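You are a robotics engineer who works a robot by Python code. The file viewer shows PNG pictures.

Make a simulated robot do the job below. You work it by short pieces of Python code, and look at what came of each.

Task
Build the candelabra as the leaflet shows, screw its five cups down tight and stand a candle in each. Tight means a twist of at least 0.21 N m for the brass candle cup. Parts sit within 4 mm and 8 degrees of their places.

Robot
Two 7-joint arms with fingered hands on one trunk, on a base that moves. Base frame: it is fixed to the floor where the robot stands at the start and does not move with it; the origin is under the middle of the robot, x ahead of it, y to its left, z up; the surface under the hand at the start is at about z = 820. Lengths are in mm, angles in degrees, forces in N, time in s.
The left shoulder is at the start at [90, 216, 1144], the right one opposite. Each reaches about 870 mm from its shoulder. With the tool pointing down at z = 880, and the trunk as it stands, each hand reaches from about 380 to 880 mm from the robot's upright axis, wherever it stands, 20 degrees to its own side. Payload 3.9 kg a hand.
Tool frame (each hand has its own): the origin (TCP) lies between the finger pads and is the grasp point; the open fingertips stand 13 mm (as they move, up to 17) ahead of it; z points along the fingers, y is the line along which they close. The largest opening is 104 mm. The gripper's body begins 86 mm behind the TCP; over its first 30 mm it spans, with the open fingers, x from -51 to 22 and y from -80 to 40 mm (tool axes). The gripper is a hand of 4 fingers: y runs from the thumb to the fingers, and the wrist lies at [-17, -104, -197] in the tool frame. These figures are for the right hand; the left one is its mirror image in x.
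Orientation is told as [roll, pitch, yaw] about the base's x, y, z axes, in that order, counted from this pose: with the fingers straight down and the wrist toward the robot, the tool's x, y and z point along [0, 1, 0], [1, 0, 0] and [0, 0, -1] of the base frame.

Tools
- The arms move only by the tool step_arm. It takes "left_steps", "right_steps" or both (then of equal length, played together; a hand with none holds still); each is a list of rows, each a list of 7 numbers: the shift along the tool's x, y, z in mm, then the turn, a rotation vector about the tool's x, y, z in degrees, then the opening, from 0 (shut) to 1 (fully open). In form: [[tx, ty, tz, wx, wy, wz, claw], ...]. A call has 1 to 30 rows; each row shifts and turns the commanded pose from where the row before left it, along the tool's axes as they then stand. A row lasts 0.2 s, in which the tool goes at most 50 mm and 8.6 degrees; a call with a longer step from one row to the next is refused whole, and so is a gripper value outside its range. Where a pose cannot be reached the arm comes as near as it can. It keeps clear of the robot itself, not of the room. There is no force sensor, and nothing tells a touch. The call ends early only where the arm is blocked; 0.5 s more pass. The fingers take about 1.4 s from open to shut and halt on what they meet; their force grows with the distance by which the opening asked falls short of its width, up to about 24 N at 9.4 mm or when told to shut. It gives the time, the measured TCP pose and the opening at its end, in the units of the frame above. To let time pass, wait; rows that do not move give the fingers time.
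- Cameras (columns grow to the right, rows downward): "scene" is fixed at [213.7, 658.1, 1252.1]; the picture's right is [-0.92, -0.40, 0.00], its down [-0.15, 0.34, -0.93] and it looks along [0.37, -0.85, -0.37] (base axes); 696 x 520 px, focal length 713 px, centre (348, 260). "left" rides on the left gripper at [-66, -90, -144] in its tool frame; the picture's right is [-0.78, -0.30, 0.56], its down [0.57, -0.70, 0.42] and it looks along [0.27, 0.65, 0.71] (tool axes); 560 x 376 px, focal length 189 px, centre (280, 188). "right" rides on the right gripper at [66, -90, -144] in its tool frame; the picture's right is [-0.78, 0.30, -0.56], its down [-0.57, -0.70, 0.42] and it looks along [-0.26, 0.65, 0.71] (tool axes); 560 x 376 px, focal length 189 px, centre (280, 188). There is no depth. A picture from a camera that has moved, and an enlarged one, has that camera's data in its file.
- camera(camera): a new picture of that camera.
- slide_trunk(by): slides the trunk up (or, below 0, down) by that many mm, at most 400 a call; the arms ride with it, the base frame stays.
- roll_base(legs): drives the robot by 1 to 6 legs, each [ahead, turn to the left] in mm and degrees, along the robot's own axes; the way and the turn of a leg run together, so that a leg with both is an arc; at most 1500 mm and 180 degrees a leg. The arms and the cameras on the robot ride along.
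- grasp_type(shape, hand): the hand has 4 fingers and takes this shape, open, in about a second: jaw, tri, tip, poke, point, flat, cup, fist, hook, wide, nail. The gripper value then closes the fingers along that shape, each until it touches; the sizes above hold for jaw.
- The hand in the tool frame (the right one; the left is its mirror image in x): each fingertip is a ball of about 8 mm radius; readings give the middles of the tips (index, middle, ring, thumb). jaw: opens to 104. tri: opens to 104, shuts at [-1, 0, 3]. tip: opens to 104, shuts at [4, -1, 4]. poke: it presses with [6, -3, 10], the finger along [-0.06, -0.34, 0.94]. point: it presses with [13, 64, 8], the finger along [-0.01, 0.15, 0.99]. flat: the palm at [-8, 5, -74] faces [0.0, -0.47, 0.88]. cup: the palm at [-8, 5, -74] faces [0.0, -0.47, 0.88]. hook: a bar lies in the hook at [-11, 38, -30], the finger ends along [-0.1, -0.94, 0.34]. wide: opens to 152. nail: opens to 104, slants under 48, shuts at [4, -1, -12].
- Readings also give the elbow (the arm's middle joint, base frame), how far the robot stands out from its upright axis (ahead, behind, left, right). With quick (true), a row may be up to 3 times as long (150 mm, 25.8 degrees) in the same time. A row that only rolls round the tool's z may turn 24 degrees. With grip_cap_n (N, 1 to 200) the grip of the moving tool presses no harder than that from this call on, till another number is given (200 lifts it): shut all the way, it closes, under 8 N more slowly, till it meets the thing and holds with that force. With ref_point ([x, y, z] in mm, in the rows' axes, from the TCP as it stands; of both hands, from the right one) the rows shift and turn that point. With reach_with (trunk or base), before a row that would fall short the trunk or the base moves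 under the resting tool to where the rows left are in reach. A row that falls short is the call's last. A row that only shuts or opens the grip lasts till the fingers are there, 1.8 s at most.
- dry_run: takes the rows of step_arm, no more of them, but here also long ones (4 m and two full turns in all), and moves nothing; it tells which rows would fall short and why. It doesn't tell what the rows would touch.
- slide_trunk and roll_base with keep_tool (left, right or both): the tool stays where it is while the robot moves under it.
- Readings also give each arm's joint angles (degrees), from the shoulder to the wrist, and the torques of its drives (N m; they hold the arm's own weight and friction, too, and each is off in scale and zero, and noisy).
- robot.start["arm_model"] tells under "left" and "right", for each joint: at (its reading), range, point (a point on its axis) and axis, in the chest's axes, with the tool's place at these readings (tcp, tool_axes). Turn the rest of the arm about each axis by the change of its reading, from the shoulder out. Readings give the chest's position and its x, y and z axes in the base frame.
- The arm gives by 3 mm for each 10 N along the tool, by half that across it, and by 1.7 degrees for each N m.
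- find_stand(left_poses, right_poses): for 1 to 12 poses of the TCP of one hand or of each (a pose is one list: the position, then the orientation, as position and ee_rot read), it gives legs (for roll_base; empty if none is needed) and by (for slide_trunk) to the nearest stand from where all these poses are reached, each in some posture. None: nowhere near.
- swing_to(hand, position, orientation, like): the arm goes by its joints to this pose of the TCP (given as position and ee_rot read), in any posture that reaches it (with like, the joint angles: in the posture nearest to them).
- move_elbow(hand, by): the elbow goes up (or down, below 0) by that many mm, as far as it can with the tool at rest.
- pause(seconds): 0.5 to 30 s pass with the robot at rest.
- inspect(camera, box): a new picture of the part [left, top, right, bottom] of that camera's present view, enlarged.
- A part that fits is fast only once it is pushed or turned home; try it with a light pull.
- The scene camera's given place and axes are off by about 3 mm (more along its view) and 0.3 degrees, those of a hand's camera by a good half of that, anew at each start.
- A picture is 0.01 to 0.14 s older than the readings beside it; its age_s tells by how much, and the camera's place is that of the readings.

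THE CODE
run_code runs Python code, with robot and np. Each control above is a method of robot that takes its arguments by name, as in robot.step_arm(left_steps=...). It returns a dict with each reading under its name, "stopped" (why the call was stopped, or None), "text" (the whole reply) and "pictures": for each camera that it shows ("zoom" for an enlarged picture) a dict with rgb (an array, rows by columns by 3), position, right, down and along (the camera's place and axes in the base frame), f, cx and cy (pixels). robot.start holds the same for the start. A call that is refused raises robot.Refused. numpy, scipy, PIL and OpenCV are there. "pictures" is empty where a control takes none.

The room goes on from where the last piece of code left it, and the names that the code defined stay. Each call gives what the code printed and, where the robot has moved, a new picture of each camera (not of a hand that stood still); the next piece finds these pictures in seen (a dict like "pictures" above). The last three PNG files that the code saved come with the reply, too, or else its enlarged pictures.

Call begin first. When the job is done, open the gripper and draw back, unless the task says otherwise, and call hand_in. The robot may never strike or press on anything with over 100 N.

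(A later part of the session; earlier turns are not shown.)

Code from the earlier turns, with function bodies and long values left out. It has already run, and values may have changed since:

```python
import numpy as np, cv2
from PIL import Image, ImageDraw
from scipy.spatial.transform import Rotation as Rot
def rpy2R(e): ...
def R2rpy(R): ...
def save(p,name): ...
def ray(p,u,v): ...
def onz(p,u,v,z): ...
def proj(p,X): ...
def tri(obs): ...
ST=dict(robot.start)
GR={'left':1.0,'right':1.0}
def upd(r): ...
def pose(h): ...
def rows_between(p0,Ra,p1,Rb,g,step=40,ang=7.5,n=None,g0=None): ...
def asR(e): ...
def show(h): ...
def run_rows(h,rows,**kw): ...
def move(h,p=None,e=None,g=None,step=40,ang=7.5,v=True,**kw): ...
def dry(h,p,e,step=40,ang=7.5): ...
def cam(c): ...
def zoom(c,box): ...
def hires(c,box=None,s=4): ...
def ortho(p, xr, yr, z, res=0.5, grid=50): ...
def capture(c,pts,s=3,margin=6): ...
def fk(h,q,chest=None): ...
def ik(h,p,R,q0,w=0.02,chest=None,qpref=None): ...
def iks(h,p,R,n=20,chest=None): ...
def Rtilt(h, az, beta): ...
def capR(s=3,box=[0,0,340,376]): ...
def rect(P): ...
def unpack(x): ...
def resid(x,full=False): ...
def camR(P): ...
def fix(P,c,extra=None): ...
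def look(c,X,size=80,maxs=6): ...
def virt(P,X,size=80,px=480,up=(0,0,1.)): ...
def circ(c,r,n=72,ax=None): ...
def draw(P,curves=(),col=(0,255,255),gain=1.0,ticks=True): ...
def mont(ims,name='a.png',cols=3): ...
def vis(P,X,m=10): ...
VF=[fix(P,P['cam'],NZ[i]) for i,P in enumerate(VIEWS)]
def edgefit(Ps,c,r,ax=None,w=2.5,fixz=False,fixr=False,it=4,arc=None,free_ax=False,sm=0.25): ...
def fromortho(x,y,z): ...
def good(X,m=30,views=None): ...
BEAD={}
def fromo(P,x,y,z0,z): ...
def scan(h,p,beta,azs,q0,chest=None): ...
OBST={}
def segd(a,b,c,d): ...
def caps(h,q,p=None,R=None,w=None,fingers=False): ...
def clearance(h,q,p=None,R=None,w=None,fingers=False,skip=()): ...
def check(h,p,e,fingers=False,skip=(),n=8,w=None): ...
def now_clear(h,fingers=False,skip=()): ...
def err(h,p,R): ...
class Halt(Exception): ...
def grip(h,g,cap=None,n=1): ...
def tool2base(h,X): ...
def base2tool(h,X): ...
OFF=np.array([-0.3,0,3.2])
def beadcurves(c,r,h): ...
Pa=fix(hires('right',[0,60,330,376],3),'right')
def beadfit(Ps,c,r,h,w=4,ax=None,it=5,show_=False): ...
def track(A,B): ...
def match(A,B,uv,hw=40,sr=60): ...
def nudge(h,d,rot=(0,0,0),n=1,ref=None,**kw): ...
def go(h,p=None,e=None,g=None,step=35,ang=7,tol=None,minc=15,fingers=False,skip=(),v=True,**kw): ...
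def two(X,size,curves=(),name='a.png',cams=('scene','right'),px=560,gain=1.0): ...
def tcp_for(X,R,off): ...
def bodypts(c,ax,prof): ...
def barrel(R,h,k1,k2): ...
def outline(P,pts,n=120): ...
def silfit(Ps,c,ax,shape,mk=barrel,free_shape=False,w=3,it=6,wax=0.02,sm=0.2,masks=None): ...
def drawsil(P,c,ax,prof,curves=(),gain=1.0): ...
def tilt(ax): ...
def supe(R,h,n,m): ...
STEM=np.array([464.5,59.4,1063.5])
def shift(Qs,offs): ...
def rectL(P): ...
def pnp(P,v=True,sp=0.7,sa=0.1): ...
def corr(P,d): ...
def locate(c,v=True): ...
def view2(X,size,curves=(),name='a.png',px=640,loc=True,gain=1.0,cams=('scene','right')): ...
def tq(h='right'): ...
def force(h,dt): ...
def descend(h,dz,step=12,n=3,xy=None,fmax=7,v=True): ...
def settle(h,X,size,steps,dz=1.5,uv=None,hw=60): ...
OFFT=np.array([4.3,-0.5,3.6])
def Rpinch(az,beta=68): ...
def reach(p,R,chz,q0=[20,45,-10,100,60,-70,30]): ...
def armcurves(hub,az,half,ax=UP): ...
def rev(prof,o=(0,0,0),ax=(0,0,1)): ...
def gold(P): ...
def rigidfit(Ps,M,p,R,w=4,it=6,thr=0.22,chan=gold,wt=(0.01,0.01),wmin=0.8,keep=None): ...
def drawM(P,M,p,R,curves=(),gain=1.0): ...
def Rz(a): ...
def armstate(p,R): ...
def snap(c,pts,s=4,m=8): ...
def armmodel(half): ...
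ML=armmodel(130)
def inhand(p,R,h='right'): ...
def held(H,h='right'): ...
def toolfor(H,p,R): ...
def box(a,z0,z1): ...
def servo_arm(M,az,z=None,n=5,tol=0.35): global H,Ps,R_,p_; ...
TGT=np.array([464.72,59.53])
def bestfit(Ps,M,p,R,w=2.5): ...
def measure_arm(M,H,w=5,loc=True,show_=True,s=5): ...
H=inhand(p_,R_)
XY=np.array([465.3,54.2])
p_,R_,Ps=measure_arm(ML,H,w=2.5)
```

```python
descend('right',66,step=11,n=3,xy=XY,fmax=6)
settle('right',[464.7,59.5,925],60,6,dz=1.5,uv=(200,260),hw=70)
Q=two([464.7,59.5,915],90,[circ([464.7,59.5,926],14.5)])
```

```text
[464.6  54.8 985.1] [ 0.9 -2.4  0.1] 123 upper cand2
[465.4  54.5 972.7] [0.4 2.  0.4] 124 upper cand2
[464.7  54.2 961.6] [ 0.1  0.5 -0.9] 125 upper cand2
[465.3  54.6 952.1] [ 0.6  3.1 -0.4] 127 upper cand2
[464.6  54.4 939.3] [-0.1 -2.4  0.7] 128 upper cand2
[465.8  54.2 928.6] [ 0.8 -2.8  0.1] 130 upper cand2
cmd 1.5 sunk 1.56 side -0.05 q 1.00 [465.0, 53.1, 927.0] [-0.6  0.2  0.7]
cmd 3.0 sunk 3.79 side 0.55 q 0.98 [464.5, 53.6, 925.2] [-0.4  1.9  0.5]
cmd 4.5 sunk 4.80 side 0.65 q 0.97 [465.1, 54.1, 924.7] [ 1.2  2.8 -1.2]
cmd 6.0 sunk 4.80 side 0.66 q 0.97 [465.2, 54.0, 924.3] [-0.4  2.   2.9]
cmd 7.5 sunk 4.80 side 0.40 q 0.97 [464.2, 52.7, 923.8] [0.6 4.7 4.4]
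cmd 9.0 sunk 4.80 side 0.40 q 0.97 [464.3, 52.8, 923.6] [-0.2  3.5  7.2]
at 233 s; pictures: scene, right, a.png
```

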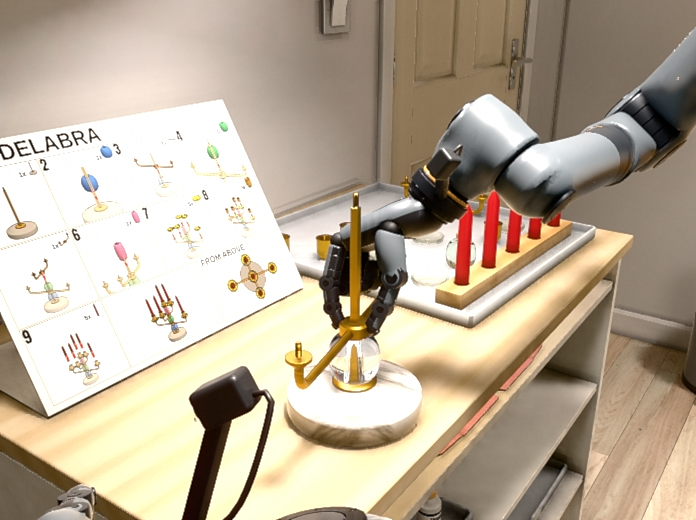

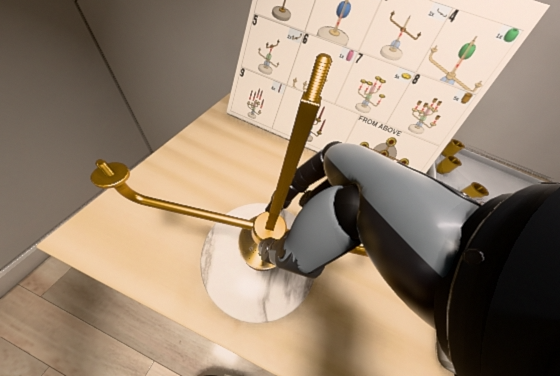

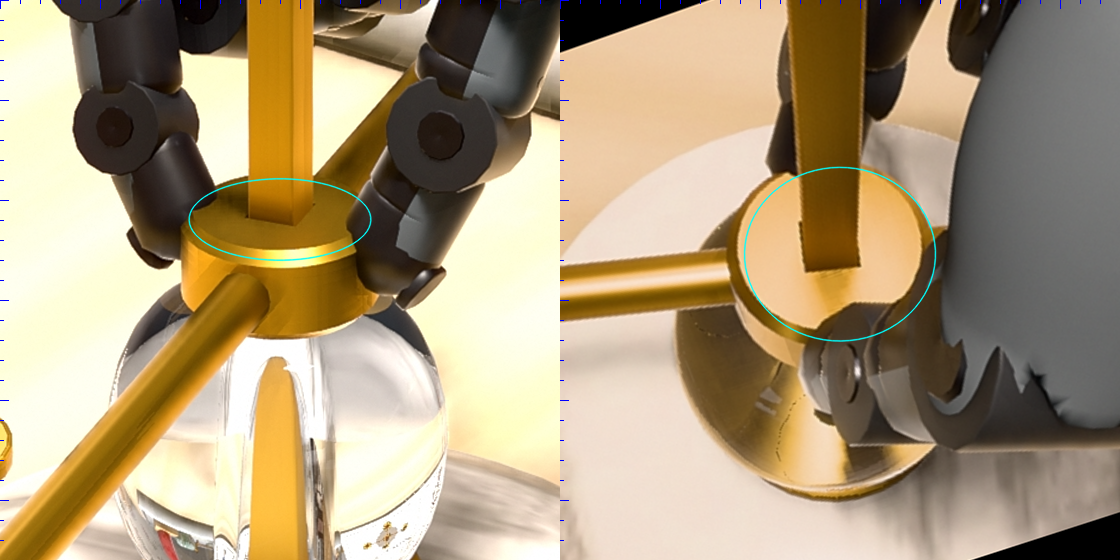

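```python
nudge('right',[0,0,3.5]);grip('right',0.35);grip('right',0.55)
go('right',pose('right')[0]+[2,-12,60],step=12,skip=('stem',))
go('right',pose('right')[0]+[8,-50,130],skip=('stem',))
p_,R_,Ps=measure_arm(ML,inhand([464.7,59.5,926.7],Rz(87)),w=2.5)
ARML=(p_,R_)
for s_ in(1,-1): OBST['L%d'%s_]=(p_+s_*130*R_[:,0]-[0,0,8],p_+s_*130*R_[:,0]+[0,0,32],12)
OBST['barL']=(p_+130*R_[:,0]-[0,0,8],p_-130*R_[:,0]-[0,0,8],5)
upd(robot.grasp_type(shape='tri',hand='right'));GR['right']=1
Rg=Rtilt('right',135,62);BEAD['green']=np.array([463.6,-368.9,850.])
pg=tcp_for(BEAD['green'],Rg,OFF)
go('right',pg+[0,0,250],Rg,g=0.63)
for az in [110,120,135,150]:
    R=Rtilt('right',az,62);p=tcp_for(BEAD['green'],R,OFF);q,e=ik('right',p,R,np.array(ST['right_joint angles']),w=0.05);print(az,np.round(q),round(e,1),clearance('right',q,p,R,66,True))
```

```text
width 36.1 [[9.3, 24.9, 3.8], [-10.9, -3.8, -46.4], [-30.2, -6.6, -55.6], [0.4, -27.4, 2.5]]
width 55.9 [[10.2, 34.6, 4.7], [-11.5, -3.9, -46.3], [-29.9, -6.8, -54.1], [0.5, -37.9, 3.4]]
right [467.4  41.8 984.2] err [-0.8  0.4 -0.9] [0. 0. 0.] w 55.7 q [ 31  36 -62 126  12 -80  96] clear 124 upper cand2
right [ 476.6   -5.2 1113.4] err [-1.2 -3.   0.8] [0. 0. 0.] w 55.7 q [ 38  41 -44 137  32 -93  92] clear 130 upper cand2
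hub [464.49  60.68 929.11] az 88.2 tilt [-7.84  1.72] (245, 0.35)
right [ 461.5 -372.4 1102.3] err [3.  2.6 0.7] [-0.3  0.3  0. ] w 69.2 q [  8  63  15 101 109 -95 -18] clear 189 palm cand2
110 [ -7.  46.   3.  95.  86. -63. -21.] 0.1 (np.float64(-3.9522204719313834), 'cam', 'cand2')
120 [ -2.  48.   1.  89.  90. -70. -31.] 0.0 (np.float64(2.251985381789389), 'fore', 'cand3')
135 [  7.  48.  -3.  79.  93. -81. -44.] 0.0 (np.float64(10.249982805898227), 'fore', 'cand3')
150 [ 16.  47.  -8.  70.  93. -92. -55.] 0.1 (np.float64(20.389778609453217), 'fore', 'cand3')
at 243 s; pictures: scene, right, a.png
```

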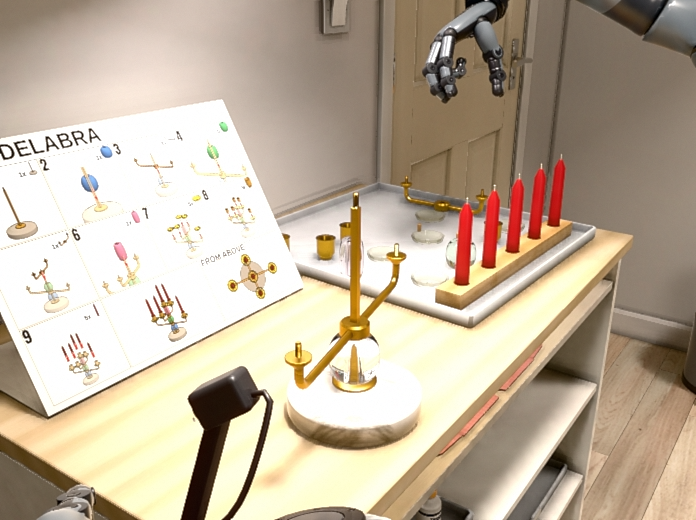

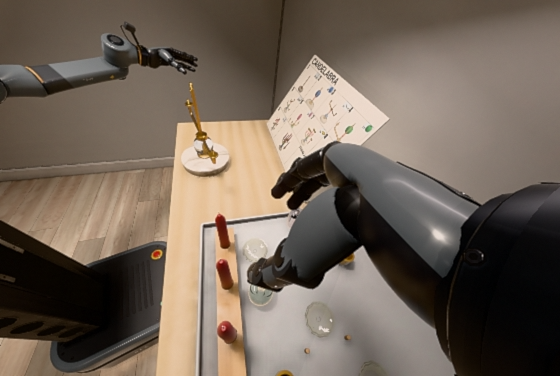

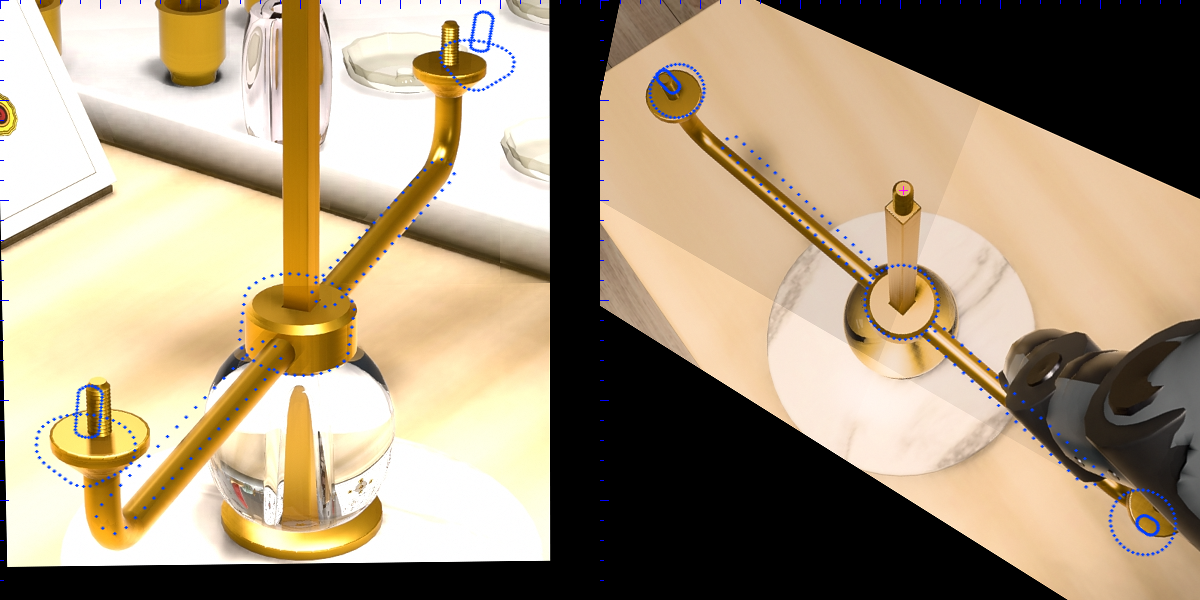

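```python
p_,R_,q_=bestfit(Ps,ML,[464.7,59.5,926.7],Rz(91));print(armstate(p_,R_),q_);ARML=(p_,R_)
for s_ in(1,-1): OBST['L%d'%s_]=(p_+s_*130*R_[:,0]-[0,0,8],p_+s_*130*R_[:,0]+[0,0,32],12)
OBST['barL']=(p_+130*R_[:,0]-[0,0,8],p_-130*R_[:,0]-[0,0,8],5)
Rg=Rtilt('right',150,65);pg=tcp_for(BEAD['green'],Rg,OFF)
go('right',pg+[0,0,170],Rg,fingers=True)
go('right',pg+[0,0,50],Rg,step=20,tol=0.9,fingers=True,minc=10)
Q=two(BEAD['green']+[0,0,15],130,beadcurves(BEAD['green'],23.6,46)+[tool2base('right',OFF)-[0,0,50]])
```

```text
hub [464.66  59.55 927.39] az 91.0 tilt [ 0.01 -0.  ] (496, 0.1)
right [ 465.8 -370.9 1021.1] err [-1.3  1.5  1.9] [ 0.2 -0.4 -0.1] w 69.2 q [ 13  59   3  93 103 -99 -37] clear 51 thumb cand2
right [ 464.9 -369.6  902.1] err [-0.4  0.2  0.9] [-0.2  0.1  0. ] w 69.2 q [ 12  51  -4  83  95 -92 -49] clear 31 thumb cand2
at 247 s; pictures: scene, right, a.png
```

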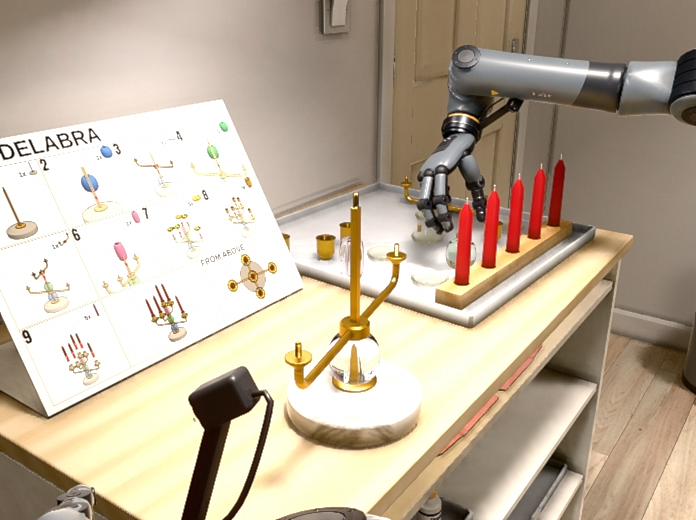

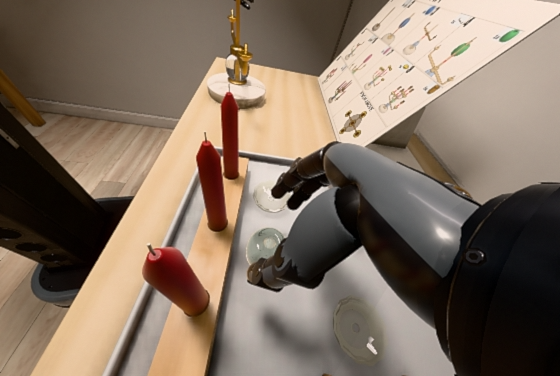

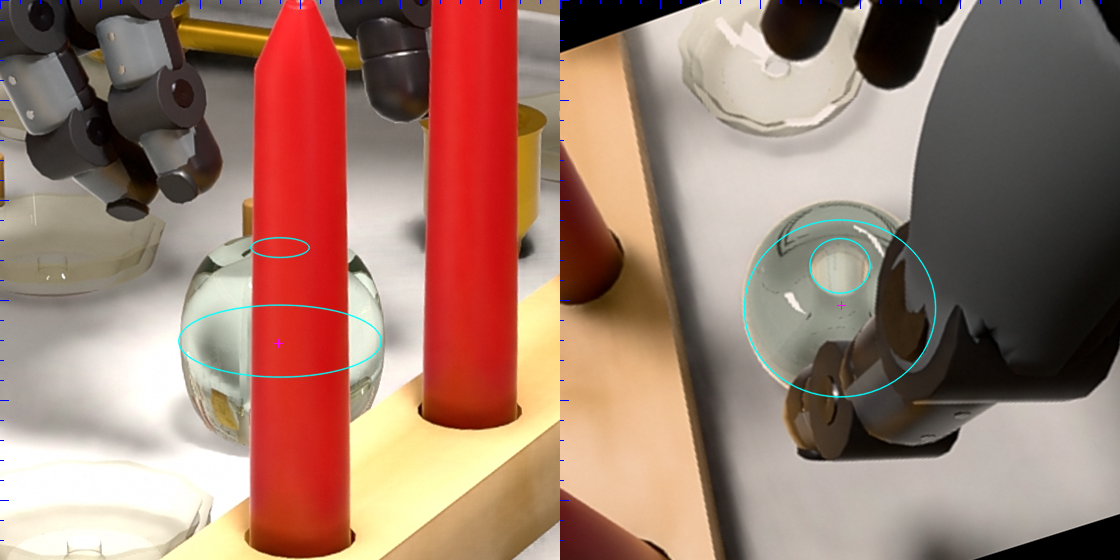

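```python
go('right',pg+[0,0,1],Rg,step=12,tol=0.9,fingers=True,minc=10)
Q=two(BEAD['green'],100,beadcurves(BEAD['green'],23.6,46)+[tool2base('right',OFF)],'a.png',px=450)
grip('right',0.52,cap=7);grip('right',0,cap=7);grip('right',0,cap=14,n=2)
go('right',pose('right')[0]+[0,0,30],step=8,fingers=True,minc=5)
c_=tool2base('right',OFF)
Q=two(c_,100,beadcurves(c_,23.6,46)+[c_],'b.png',px=450)
```

```text
right [ 464.5 -369.5  854. ] err [0.  0.1 0. ] [-0.1 -0.  -0. ] w 69.2 q [ 14  48  -7  75  92 -89 -55] clear 22 fore cand3
width 53.9 [[9.9, 35.3, 3.6], [-11.2, 34.2, 4.4], [-29.9, -6.8, -54.1], [-0.4, -35.6, 3.1]]
width 40.4 [[8.8, 26.8, 4.3], [-11.3, 26.9, 3.9], [-29.3, -7.2, -55.2], [0.5, -31.6, 3.3]]
width 37.8 [[9.4, 26.1, 4.3], [-11.5, 25.9, 3.4], [-29.4, -7.4, -62.3], [-0.3, -29.7, 3.6]]
right [ 464.4 -368.5  886.2] err [ 0.1 -0.9 -2. ] [0.1 0.  0. ] w 38.3 q [ 12  50  -5  80  94 -91 -51] clear 39 index cand1
at 254 s; pictures: scene, right, a.png, b.png
```

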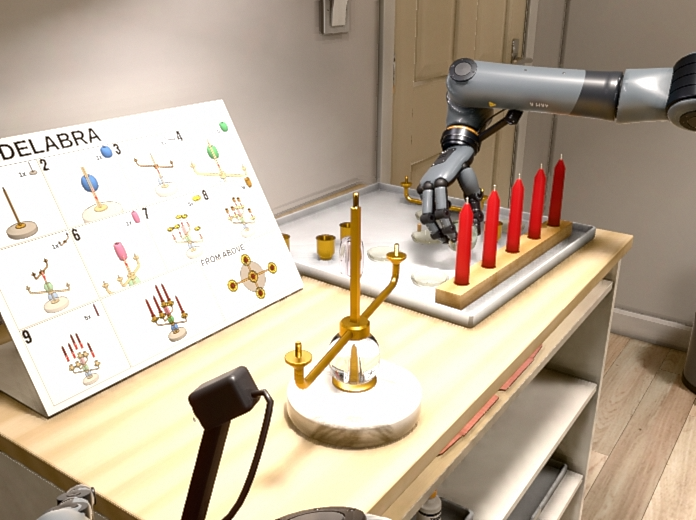

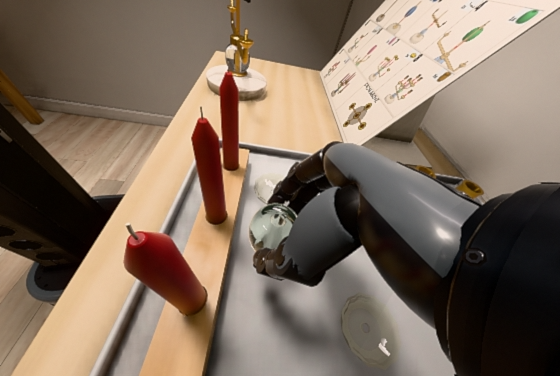

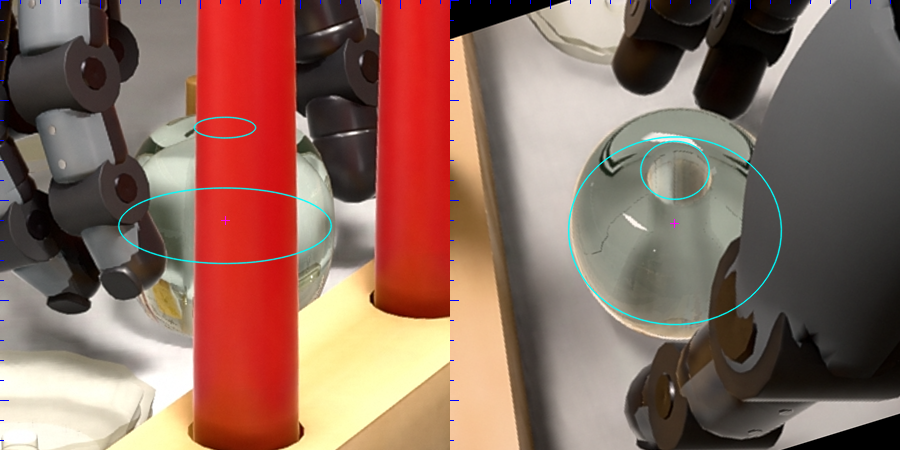

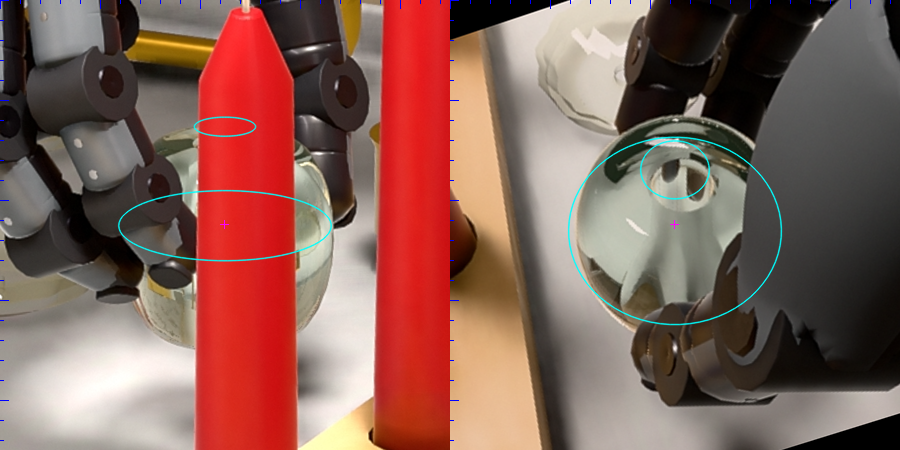

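```python
go('right',pose('right')[0]+[0,0,230],fingers=True,minc=10)
Rs=Rtilt('right',110,65);HB=OFF+[-1,-1,1.5]
go('right',tcp_for([480,0,1115],Rs,HB),Rs,step=30)
go('right',tcp_for([464.7,59.5,1063.5+23+6],Rs,HB),Rs,step=12,tol=1)
def beadview(cz,r,h,size=90):
    cc=np.array([464.7,59.5,cz])
    cv=[circ(cc,r),circ(cc+[0,0,h/2-0.5],7),circ([464.7,59.5,927.4],14.4),np.array([[464.7,59.5,900],[464.7,59.5,cz+50]])]
    return view2(cc-[0,0,12],size,cv,px=700)
Q=beadview(1092.5,23.6,46)
```

```text
right [ 464.4 -368.1 1114. ] err [ 0.  -0.4  2.2] [0. 0. 0.] w 38.3 q [  17   67    6   96  113 -102  -29] clear 134 thumb cand2
right [ 483.1   -1.5 1117.9] err [-1.9  1.1  1.9] [ 0.2 -0.3 -0.1] w 38.1 q [ 37  48 -38 134  51 -74  62] clear 131 palm stem
right [ 465.6   59.7 1098. ] err [ 0.3 -0.6 -0.7] [-0.1  0.2  0. ] w 38.1 q [ 40  40 -48 132  40 -75  69] clear 81 palm stem
pnp 8 [-0.36 -0.42 -0.35 -0.01  0.1  -0.09] res 0.02 sd [0.42 0.55 0.56 0.06 0.06 0.06]
at 261 s; pictures: scene, right, a.png
```

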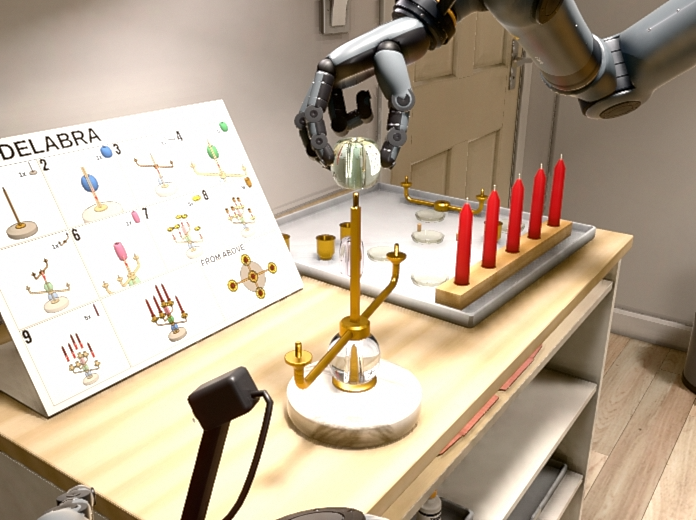

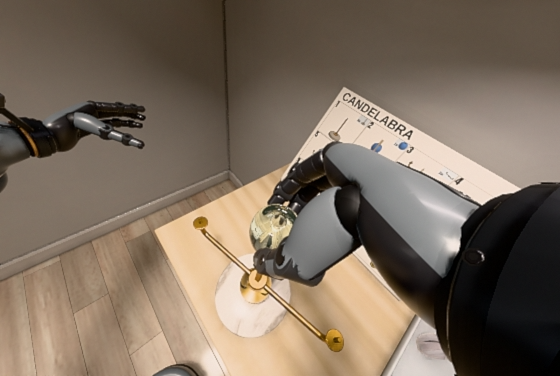

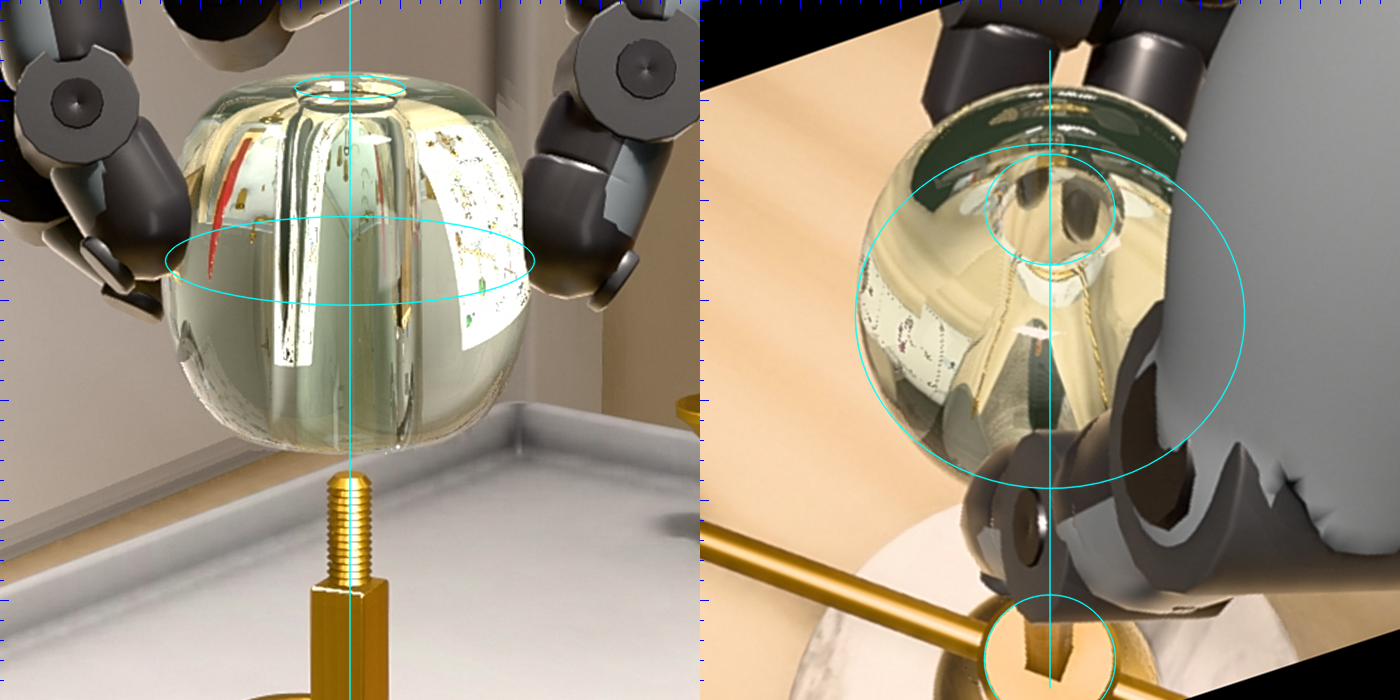

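```python
nudge('right',shift(Q,[0.1,-0.4]));XY=np.array([465.5,59.8])
ok=descend('right',15,step=8,n=3)
ok=ok and descend('right',15,step=3,n=2,fmax=4)
Q=two([464.7,59.5,1055],80,[STEM],px=400)
if ok: descend('right',107,step=14,n=3,xy=XY,fmax=6)
Q=two([464.7,59.5,945],90,[circ([464.7,59.5,927.4],14.4)],'b.png',px=500)
```

```text
[ 465.4   58.4 1090. ] [3.4 3.4 1.6] 128 upper cand2
[ 466.    59.9 1083.7] [-0.4 -2.1  1.3] 127 upper cand2
[ 465.7   59.9 1080.9] [-1.1 -0.7 -2.4] 127 upper cand2
[ 465.3   59.8 1077.3] [3.5 4.4 1.7] 127 upper cand2
[ 465.    59.7 1074.2] [-3.5 -5.6 -0.5] 127 upper cand2
[ 466.5   59.9 1072.2] [ 1.2  2.5 -0.3] 125 upper cand2
[ 465.4   60.3 1068.9] [1.  0.8 1.8] 125 upper cand2
[ 464.7   60.2 1055.5] [ 1.3 -0.7 -0.8] 125 upper cand2
[ 465.7   60.1 1041.3] [ 0.2  0.3 -0.1] 125 upper cand2
[ 464.9   60.5 1028.8] [ 1.3  0.2 -0.2] 123 palm L-1
[ 465.5   60.9 1015.5] [ 1.2  2.9 -0.3] 112 palm L-1
[ 466.6   59.7 1002.4] [ 0.2 -2.5  1.4] 101 palm L-1
[465.9  59.8 987.9] [ 0.5  2.7 -1.2] 89 palm L-1
[466.2  59.2 974. ] [ 1.1 -1.7  0.3] 77 palm L-1
[465.7  60.4 960.7] [ 0.3 -1.1  0.1] 67 wrist L-1
at 276 s; pictures: scene, right, a.png, b.png
```

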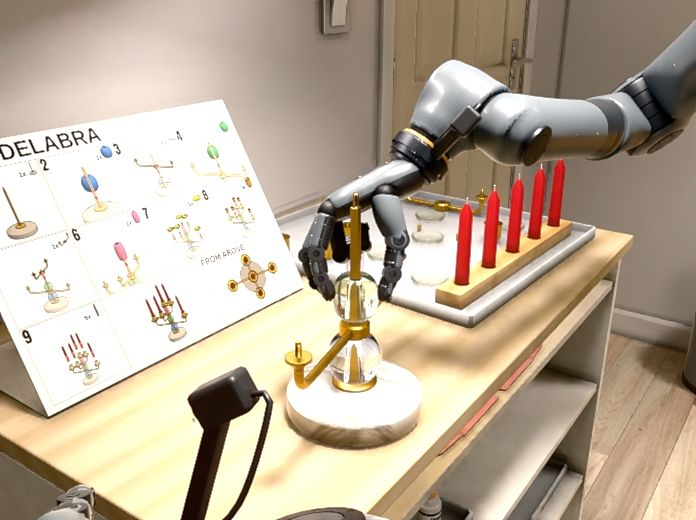

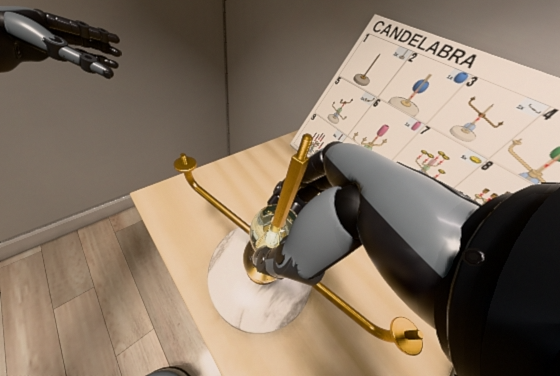

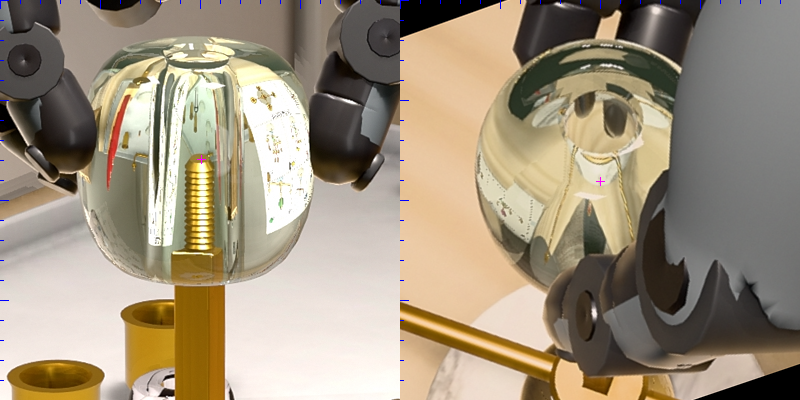

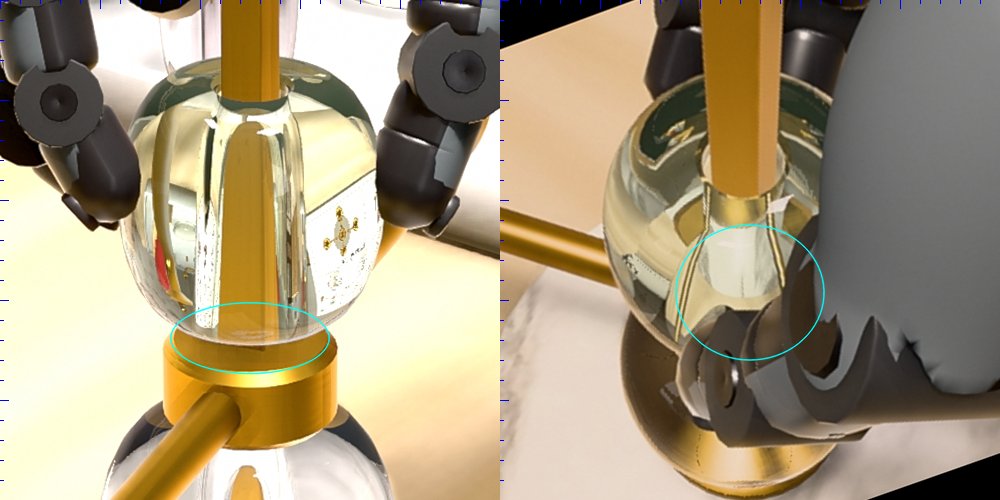

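```python
def settle(h,X,size,steps,dz=1.5,uv=None,hw=60,stop=True):
    "lower in small steps until the part stops sinking in the scene picture; returns the overshoot"
    A=virt(look('scene',X,size),X,size,500);t0=tq(h);k=500/size*abs(A['down'][2]);hist=[0];over=0
    for i in range(steps):
        nudge(h,[0,0,-dz]);B=virt(look('scene',X,size),X,size,500)
        m,q=match(A['rgb'],B['rgb'],uv or (250,250),hw,85);hist.append(m[1]/k);over=dz*(i+1)-hist[-1]
        print('cmd %.1f sunk %.2f side %.2f q %.2f'%(dz*(i+1),m[1]/k,m[0]*size/500,q),ST[h+'_position'],force(h,tq(h)-t0)[:3].round(1))
        if stop and over>1.6 and hist[-1]-hist[-2]<0.35*dz: break
    return over
ov=settle('right',[464.7,59.5,965],80,6,uv=(250,210),hw=80)
assert ov>1.5
nudge('right',[0,0,ov-0.7]);grip('right',0.5);grip('right',0.66)
a=np.array([np.cos(np.radians(110)),np.sin(np.radians(110)),0])
go('right',pose('right')[0]-20*a+[0,0,60],step=15,skip=('stem',))
go('right',pose('right')[0]-40*a+[0,0,120],skip=('stem',))
Q=two([464.7,59.5,950],90,[circ([464.7,59.5,927.4],14.4),circ([464.7,59.5,973],7)],'a.png',px=450)
go('right',[560,-450,1100],Rtilt('right',70,75))
go('right',[610,-720,1000],Rtilt('right',70,80))
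Pa=snap('right',[[480,-560,840],[680,-560,840],[480,-720,840],[680,-720,840]],5)
ortho(Pa,(470,690),(-730,-540),843,0.25,grid=20).save('b.png')
```

```text
cmd 1.5 sunk 0.37 side -0.20 q 0.98 [466.0, 58.6, 961.9] [ 2.5  4.3 -0.9]
cmd 3.0 sunk 2.10 side -0.01 q 0.98 [463.9, 59.8, 959.1] [-0.5  0.1  0.5]
cmd 4.5 sunk 4.19 side -0.15 q 0.97 [465.0, 59.3, 957.1] [ 0.9  0.5 -0. ]
cmd 6.0 sunk 4.79 side -0.45 q 0.95 [464.7, 59.0, 955.5] [-0.3  0.   0.4]
cmd 7.5 sunk 5.38 side -0.30 q 0.95 [464.2, 58.9, 955.1] [2.4 4.1 0.2]
cmd 9.0 sunk 5.58 side -0.43 q 0.93 [464.7, 59.8, 955.5] [1.1 0.3 5.5]
width 52.0 [[9.4, 33.7, 3.8], [-10.0, 33.9, 3.5], [-30.1, -7.0, -53.9], [0.1, -35.1, 2.8]]
width 68.3 [[11.1, 40.9, 3.8], [-11.2, 41.3, 4.4], [-30.1, -7.0, -53.9], [0.3, -42.8, 3.4]]
right [ 470.1   42.2 1016.2] err [ 1.9 -1.  -0.3] [0. 0. 0.] w 68.6 q [ 31  42 -52 128  33 -64  65] clear 104 palm L-1
right [ 485.4    5.2 1136.7] err [-1.6 -0.6 -0.5] [ 0.2  0.1 -0.2] w 68.6 q [ 41  49 -38 134  54 -74  64] clear 154 upper cand2
right [ 557.2 -452.5 1094.9] err [2.8 2.5 5.1] [-0.2 -0.2 -0.1] w 68.6 q [ -2  75   7 112  64 -62  46] clear 219 wrist cand3
Traceback (most recent call last):
  File "code67", line 19, in <module>
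    go('right',[610,-720,1000],Rtilt('right',70,80))
    ~~^^^^^^^^^^^^^^^^^^^^^^^^^^^^^^^^^^^^^^^^^^^^^^
Halt: right hand would fall short: row 9 (row 9: the arm is stretched; short by 22.0 mm and 0.0 degrees; no clear posture reaches the last pose from here; it does with the base 100.0 mm ahead and 0.0 to the left and the trunk moved by -150.0; it does with the tool turned by [-27.0, -12.0, -4.0] degrees about the base axes; with reach_with the robot looks for a place from which the rows are in reach)
right fingertips at the last pose, as now bent (base frame): [[654.0, -722.0, 1000.0], [648.0, -743.0, 996.0], [592.0, -753.0, 1050.0], [572.0, -704.0, 999.0]]
at 288 s; pictures: scene, right, a.png
```

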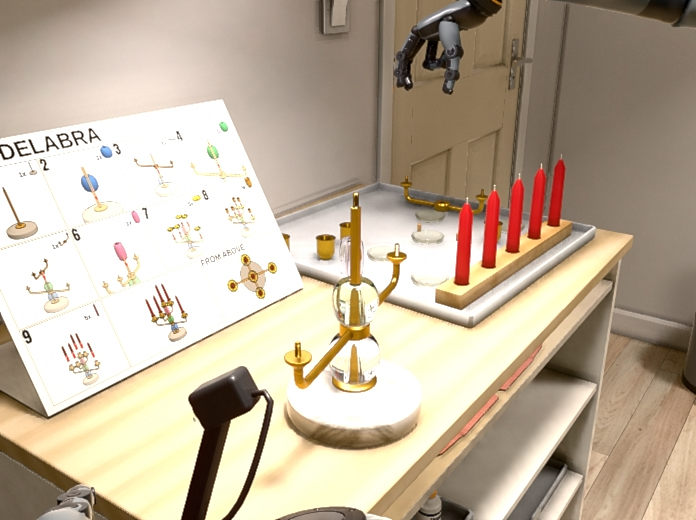

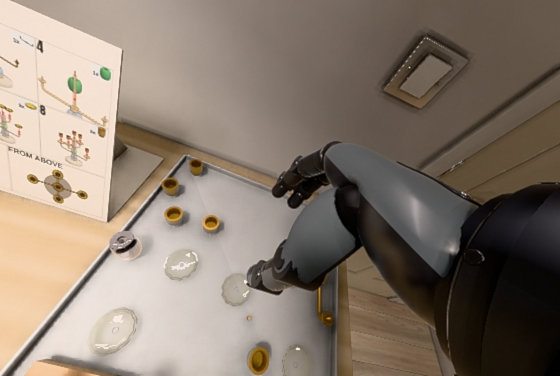

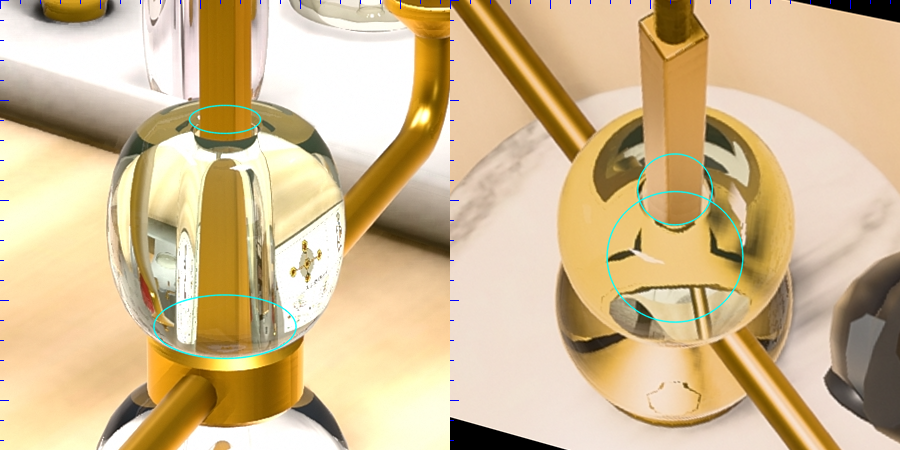

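```python
upd(robot.grasp_type(shape='tip',hand='right'));GR['right']=1
HUB=np.array([574.3,-645.6,837.])
for az in [-30,-10,10,25]:
    print(az,reach(tcp_for(HUB,Rpinch(az),OFFT),Rpinch(az),1287,[30,30,-10,70,0,-70,110]),'\n  ',reach([464,59,1080],Rpinch(az+187),1287),'\n  ',reach([464,59,980],Rpinch(az+187),1287))
Rh=Rpinch(-10);pg=tcp_for(HUB,Rh,OFFT)
go('right',pg+[0,0,190],Rh,g=0.45)
go('right',pg+[20,0,80],Rh,step=20)
Pa=snap('right',[[480,-560,840],[680,-560,840],[480,-720,840],[680,-720,840]],5)
ortho(Pa,(470,690),(-730,-540),843,0.25,grid=20).save('b.png')
ortho(VF[10],(470,690),(-730,-540),843,0.25,grid=20).save('c.png')
```

```text
-30 [ 38.  29.   4.  27. -18. -71. 132.] err 0.1 margin 25 elbow [ 278. -342. 1113.] 
   [ 47.  39. -44. 118.  75. -72.  24.] err 0.0 margin 26 elbow [ 302. -355. 1154.] 
   [ 38.  35. -49. 112.  66. -65.  16.] err 0.0 margin 32 elbow [ 272. -349. 1111.]
-10 [ 27.  24.  19.  46. -25. -62. 108.] err 0.1 margin 44 elbow [ 232. -337. 1071.] 
   [ 50.  31. -40. 107.  86. -82.   0.] err 0.0 margin 33 elbow [ 318. -319. 1150.] 
   [ 41.  28. -44. 101.  79. -77.  -8.] err 0.0 margin 38 elbow [ 290. -313. 1109.]
10 [ 23.  21.  30.  54. -20. -52.  79.] err 0.1 margin 44 elbow [ 215. -329. 1056.] 
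   [ 53.  22. -36.  95.  91. -96. -19.] err 0.0 margin 19 elbow [ 333. -272. 1150.] 
   [ 45.  19. -40.  89.  83. -91. -28.] err 0.0 margin 24 elbow [ 306. -265. 1110.]
25 [ 21.  23.  32.  56.  -6. -48.  56.] err 0.0 margin 46 elbow [ 205. -341. 1056.] 
   [  57.   15.  -34.   86.   92. -107.  -32.] err 0.0 margin 8 elbow [ 341. -234. 1156.] 
   [  49.   11.  -38.   80.   82. -102.  -42.] err 0.0 margin 13 elbow [ 316. -226. 1117.]
right [ 571.7 -643.2 1030.6] err [-2.6 -1.1 -1.9] [-0.2  0.3  0.2] w 46.3 q [ 21  61 -13  80  22 -90 120] clear 157 fore cand3
right [ 588.4 -644.2  920. ] err [ 0.7 -0.1 -1.3] [ 0.2 -0.4  0.1] w 46.3 q [ 24  52 -22  63  17 -77 124] clear 86 fore cand3
at 294 s; pictures: scene, right, b.png, c.png
```

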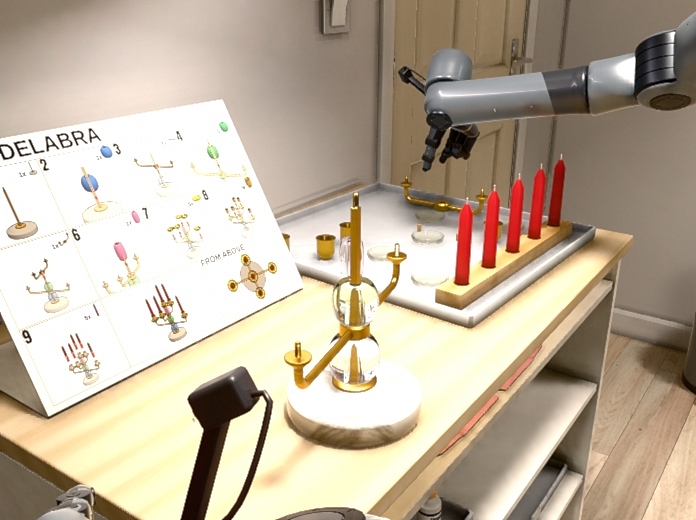

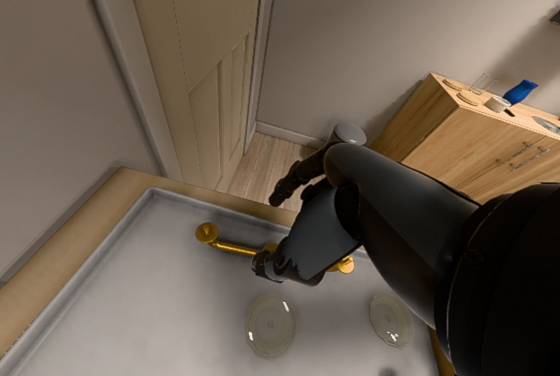

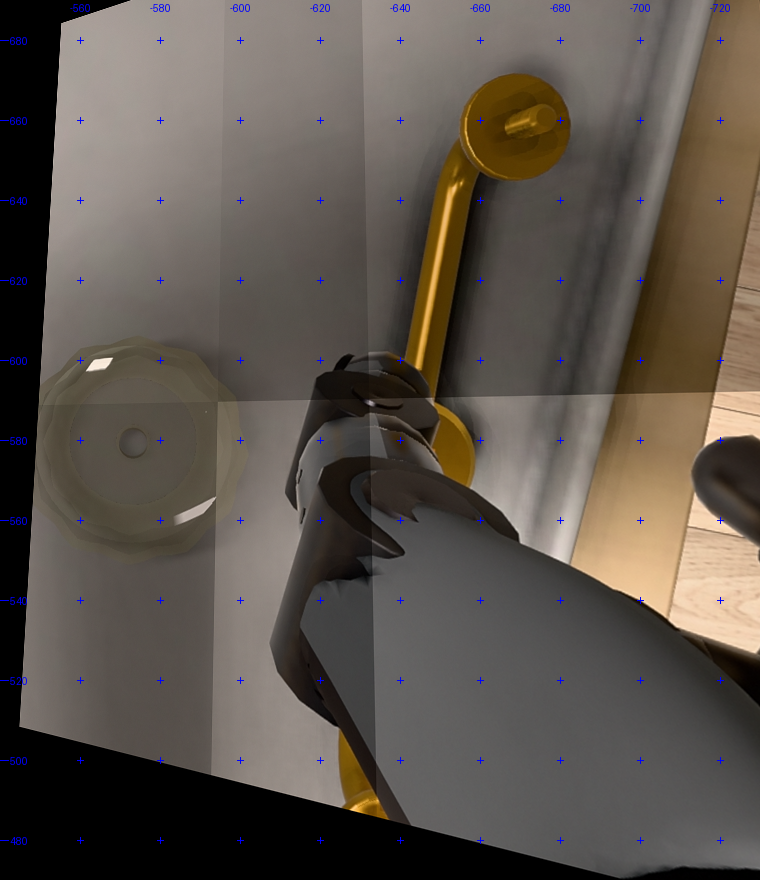

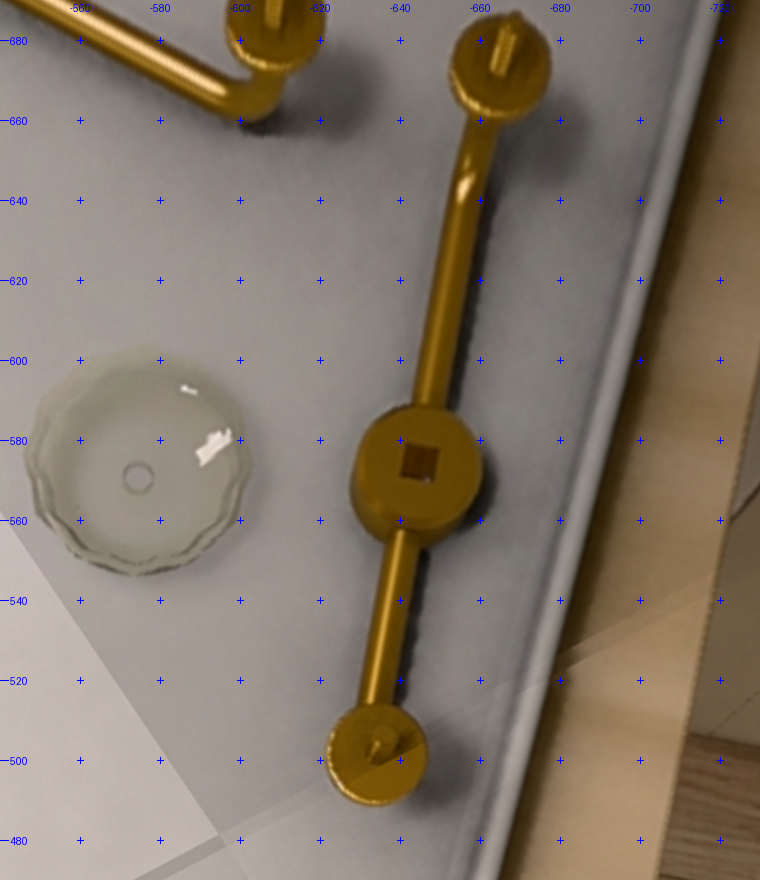

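```python
Rh=Rpinch(-32);pg=tcp_for(HUB+[0.3,1,0],Rh,OFFT)
grip('right',0.365)
go('right',pg+[0,0,22],Rh,step=15,tol=0.7)
def tips(h='right',idx=(0,3)): return [tool2base(h,t) for t in np.array(ST[h+'_fingertips'])[list(idx)]]
cv=armcurves(np.array([574.3,-645.6,843]),-10.1,81)[:2]+[circ(t*[1,1,0]+[0,0,843],8) for t in tips()]
Q=two(HUB+[0,0,12],90,cv,'a.png',gain=1.4)
```

```text
width 37.8 [[8.9, 25.3, 4.6], [-10.7, -3.8, -46.2], [-30.1, -7.0, -53.9], [-0.3, -26.8, 2.8]]
right [ 570.1 -641.6  857.5] err [0.2 0.2 3.2] [-0.1 -0.3 -0.2] w 36.4 q [ 34  41 -26  40  13 -80 140] clear 60 fore cand2
at 297 s; pictures: scene, right, a.png
```

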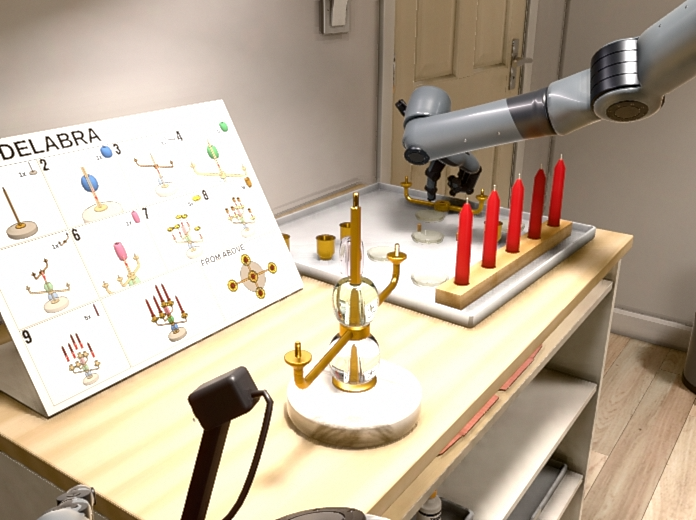

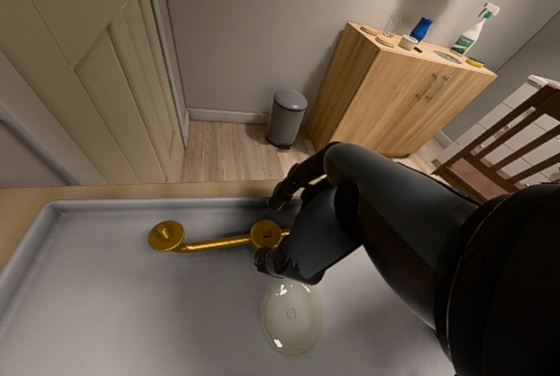

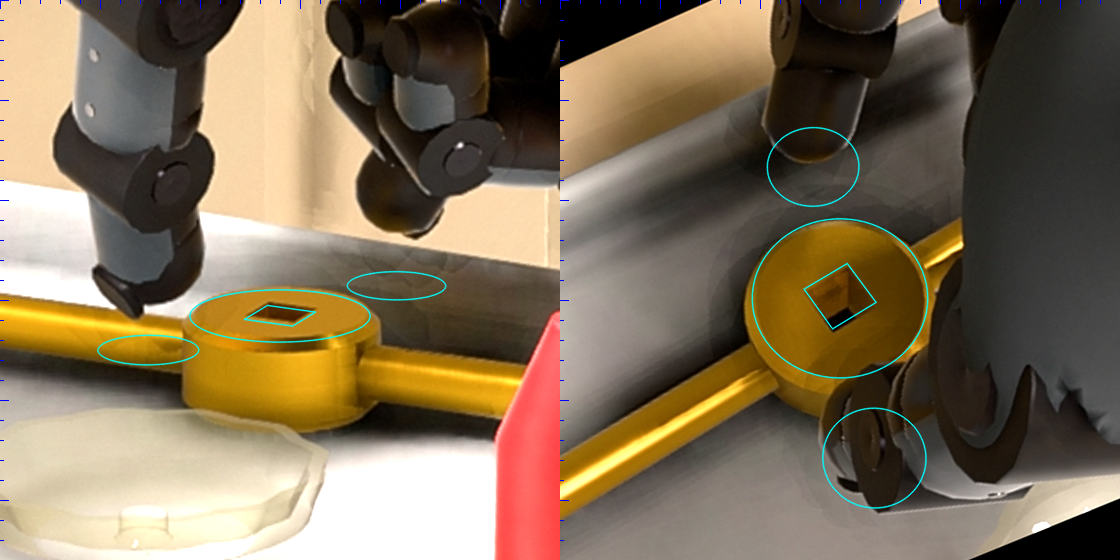

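```python
nudge('right',[0,0,-10],n=3);print(tool2base('right',OFFT))
t0=tq();d=HUB+[0.3,0.8,0.3]-tool2base('right',OFFT);nudge('right',d*[0.6,0.6,1],n=3);print(tool2base('right',OFFT),force('right',tq()-t0))
Q=two(HUB+[0,0,5],90,cv[:2]+tips(),'a.png',gain=1.4,px=480)
```

```text
[ 576.13 -645.14  848.44]
[ 573.53 -645.34  835.54] [-22.81  10.92  12.92   0.12  -4.11   2.88]
at 299 s; pictures: scene, right, a.png
```

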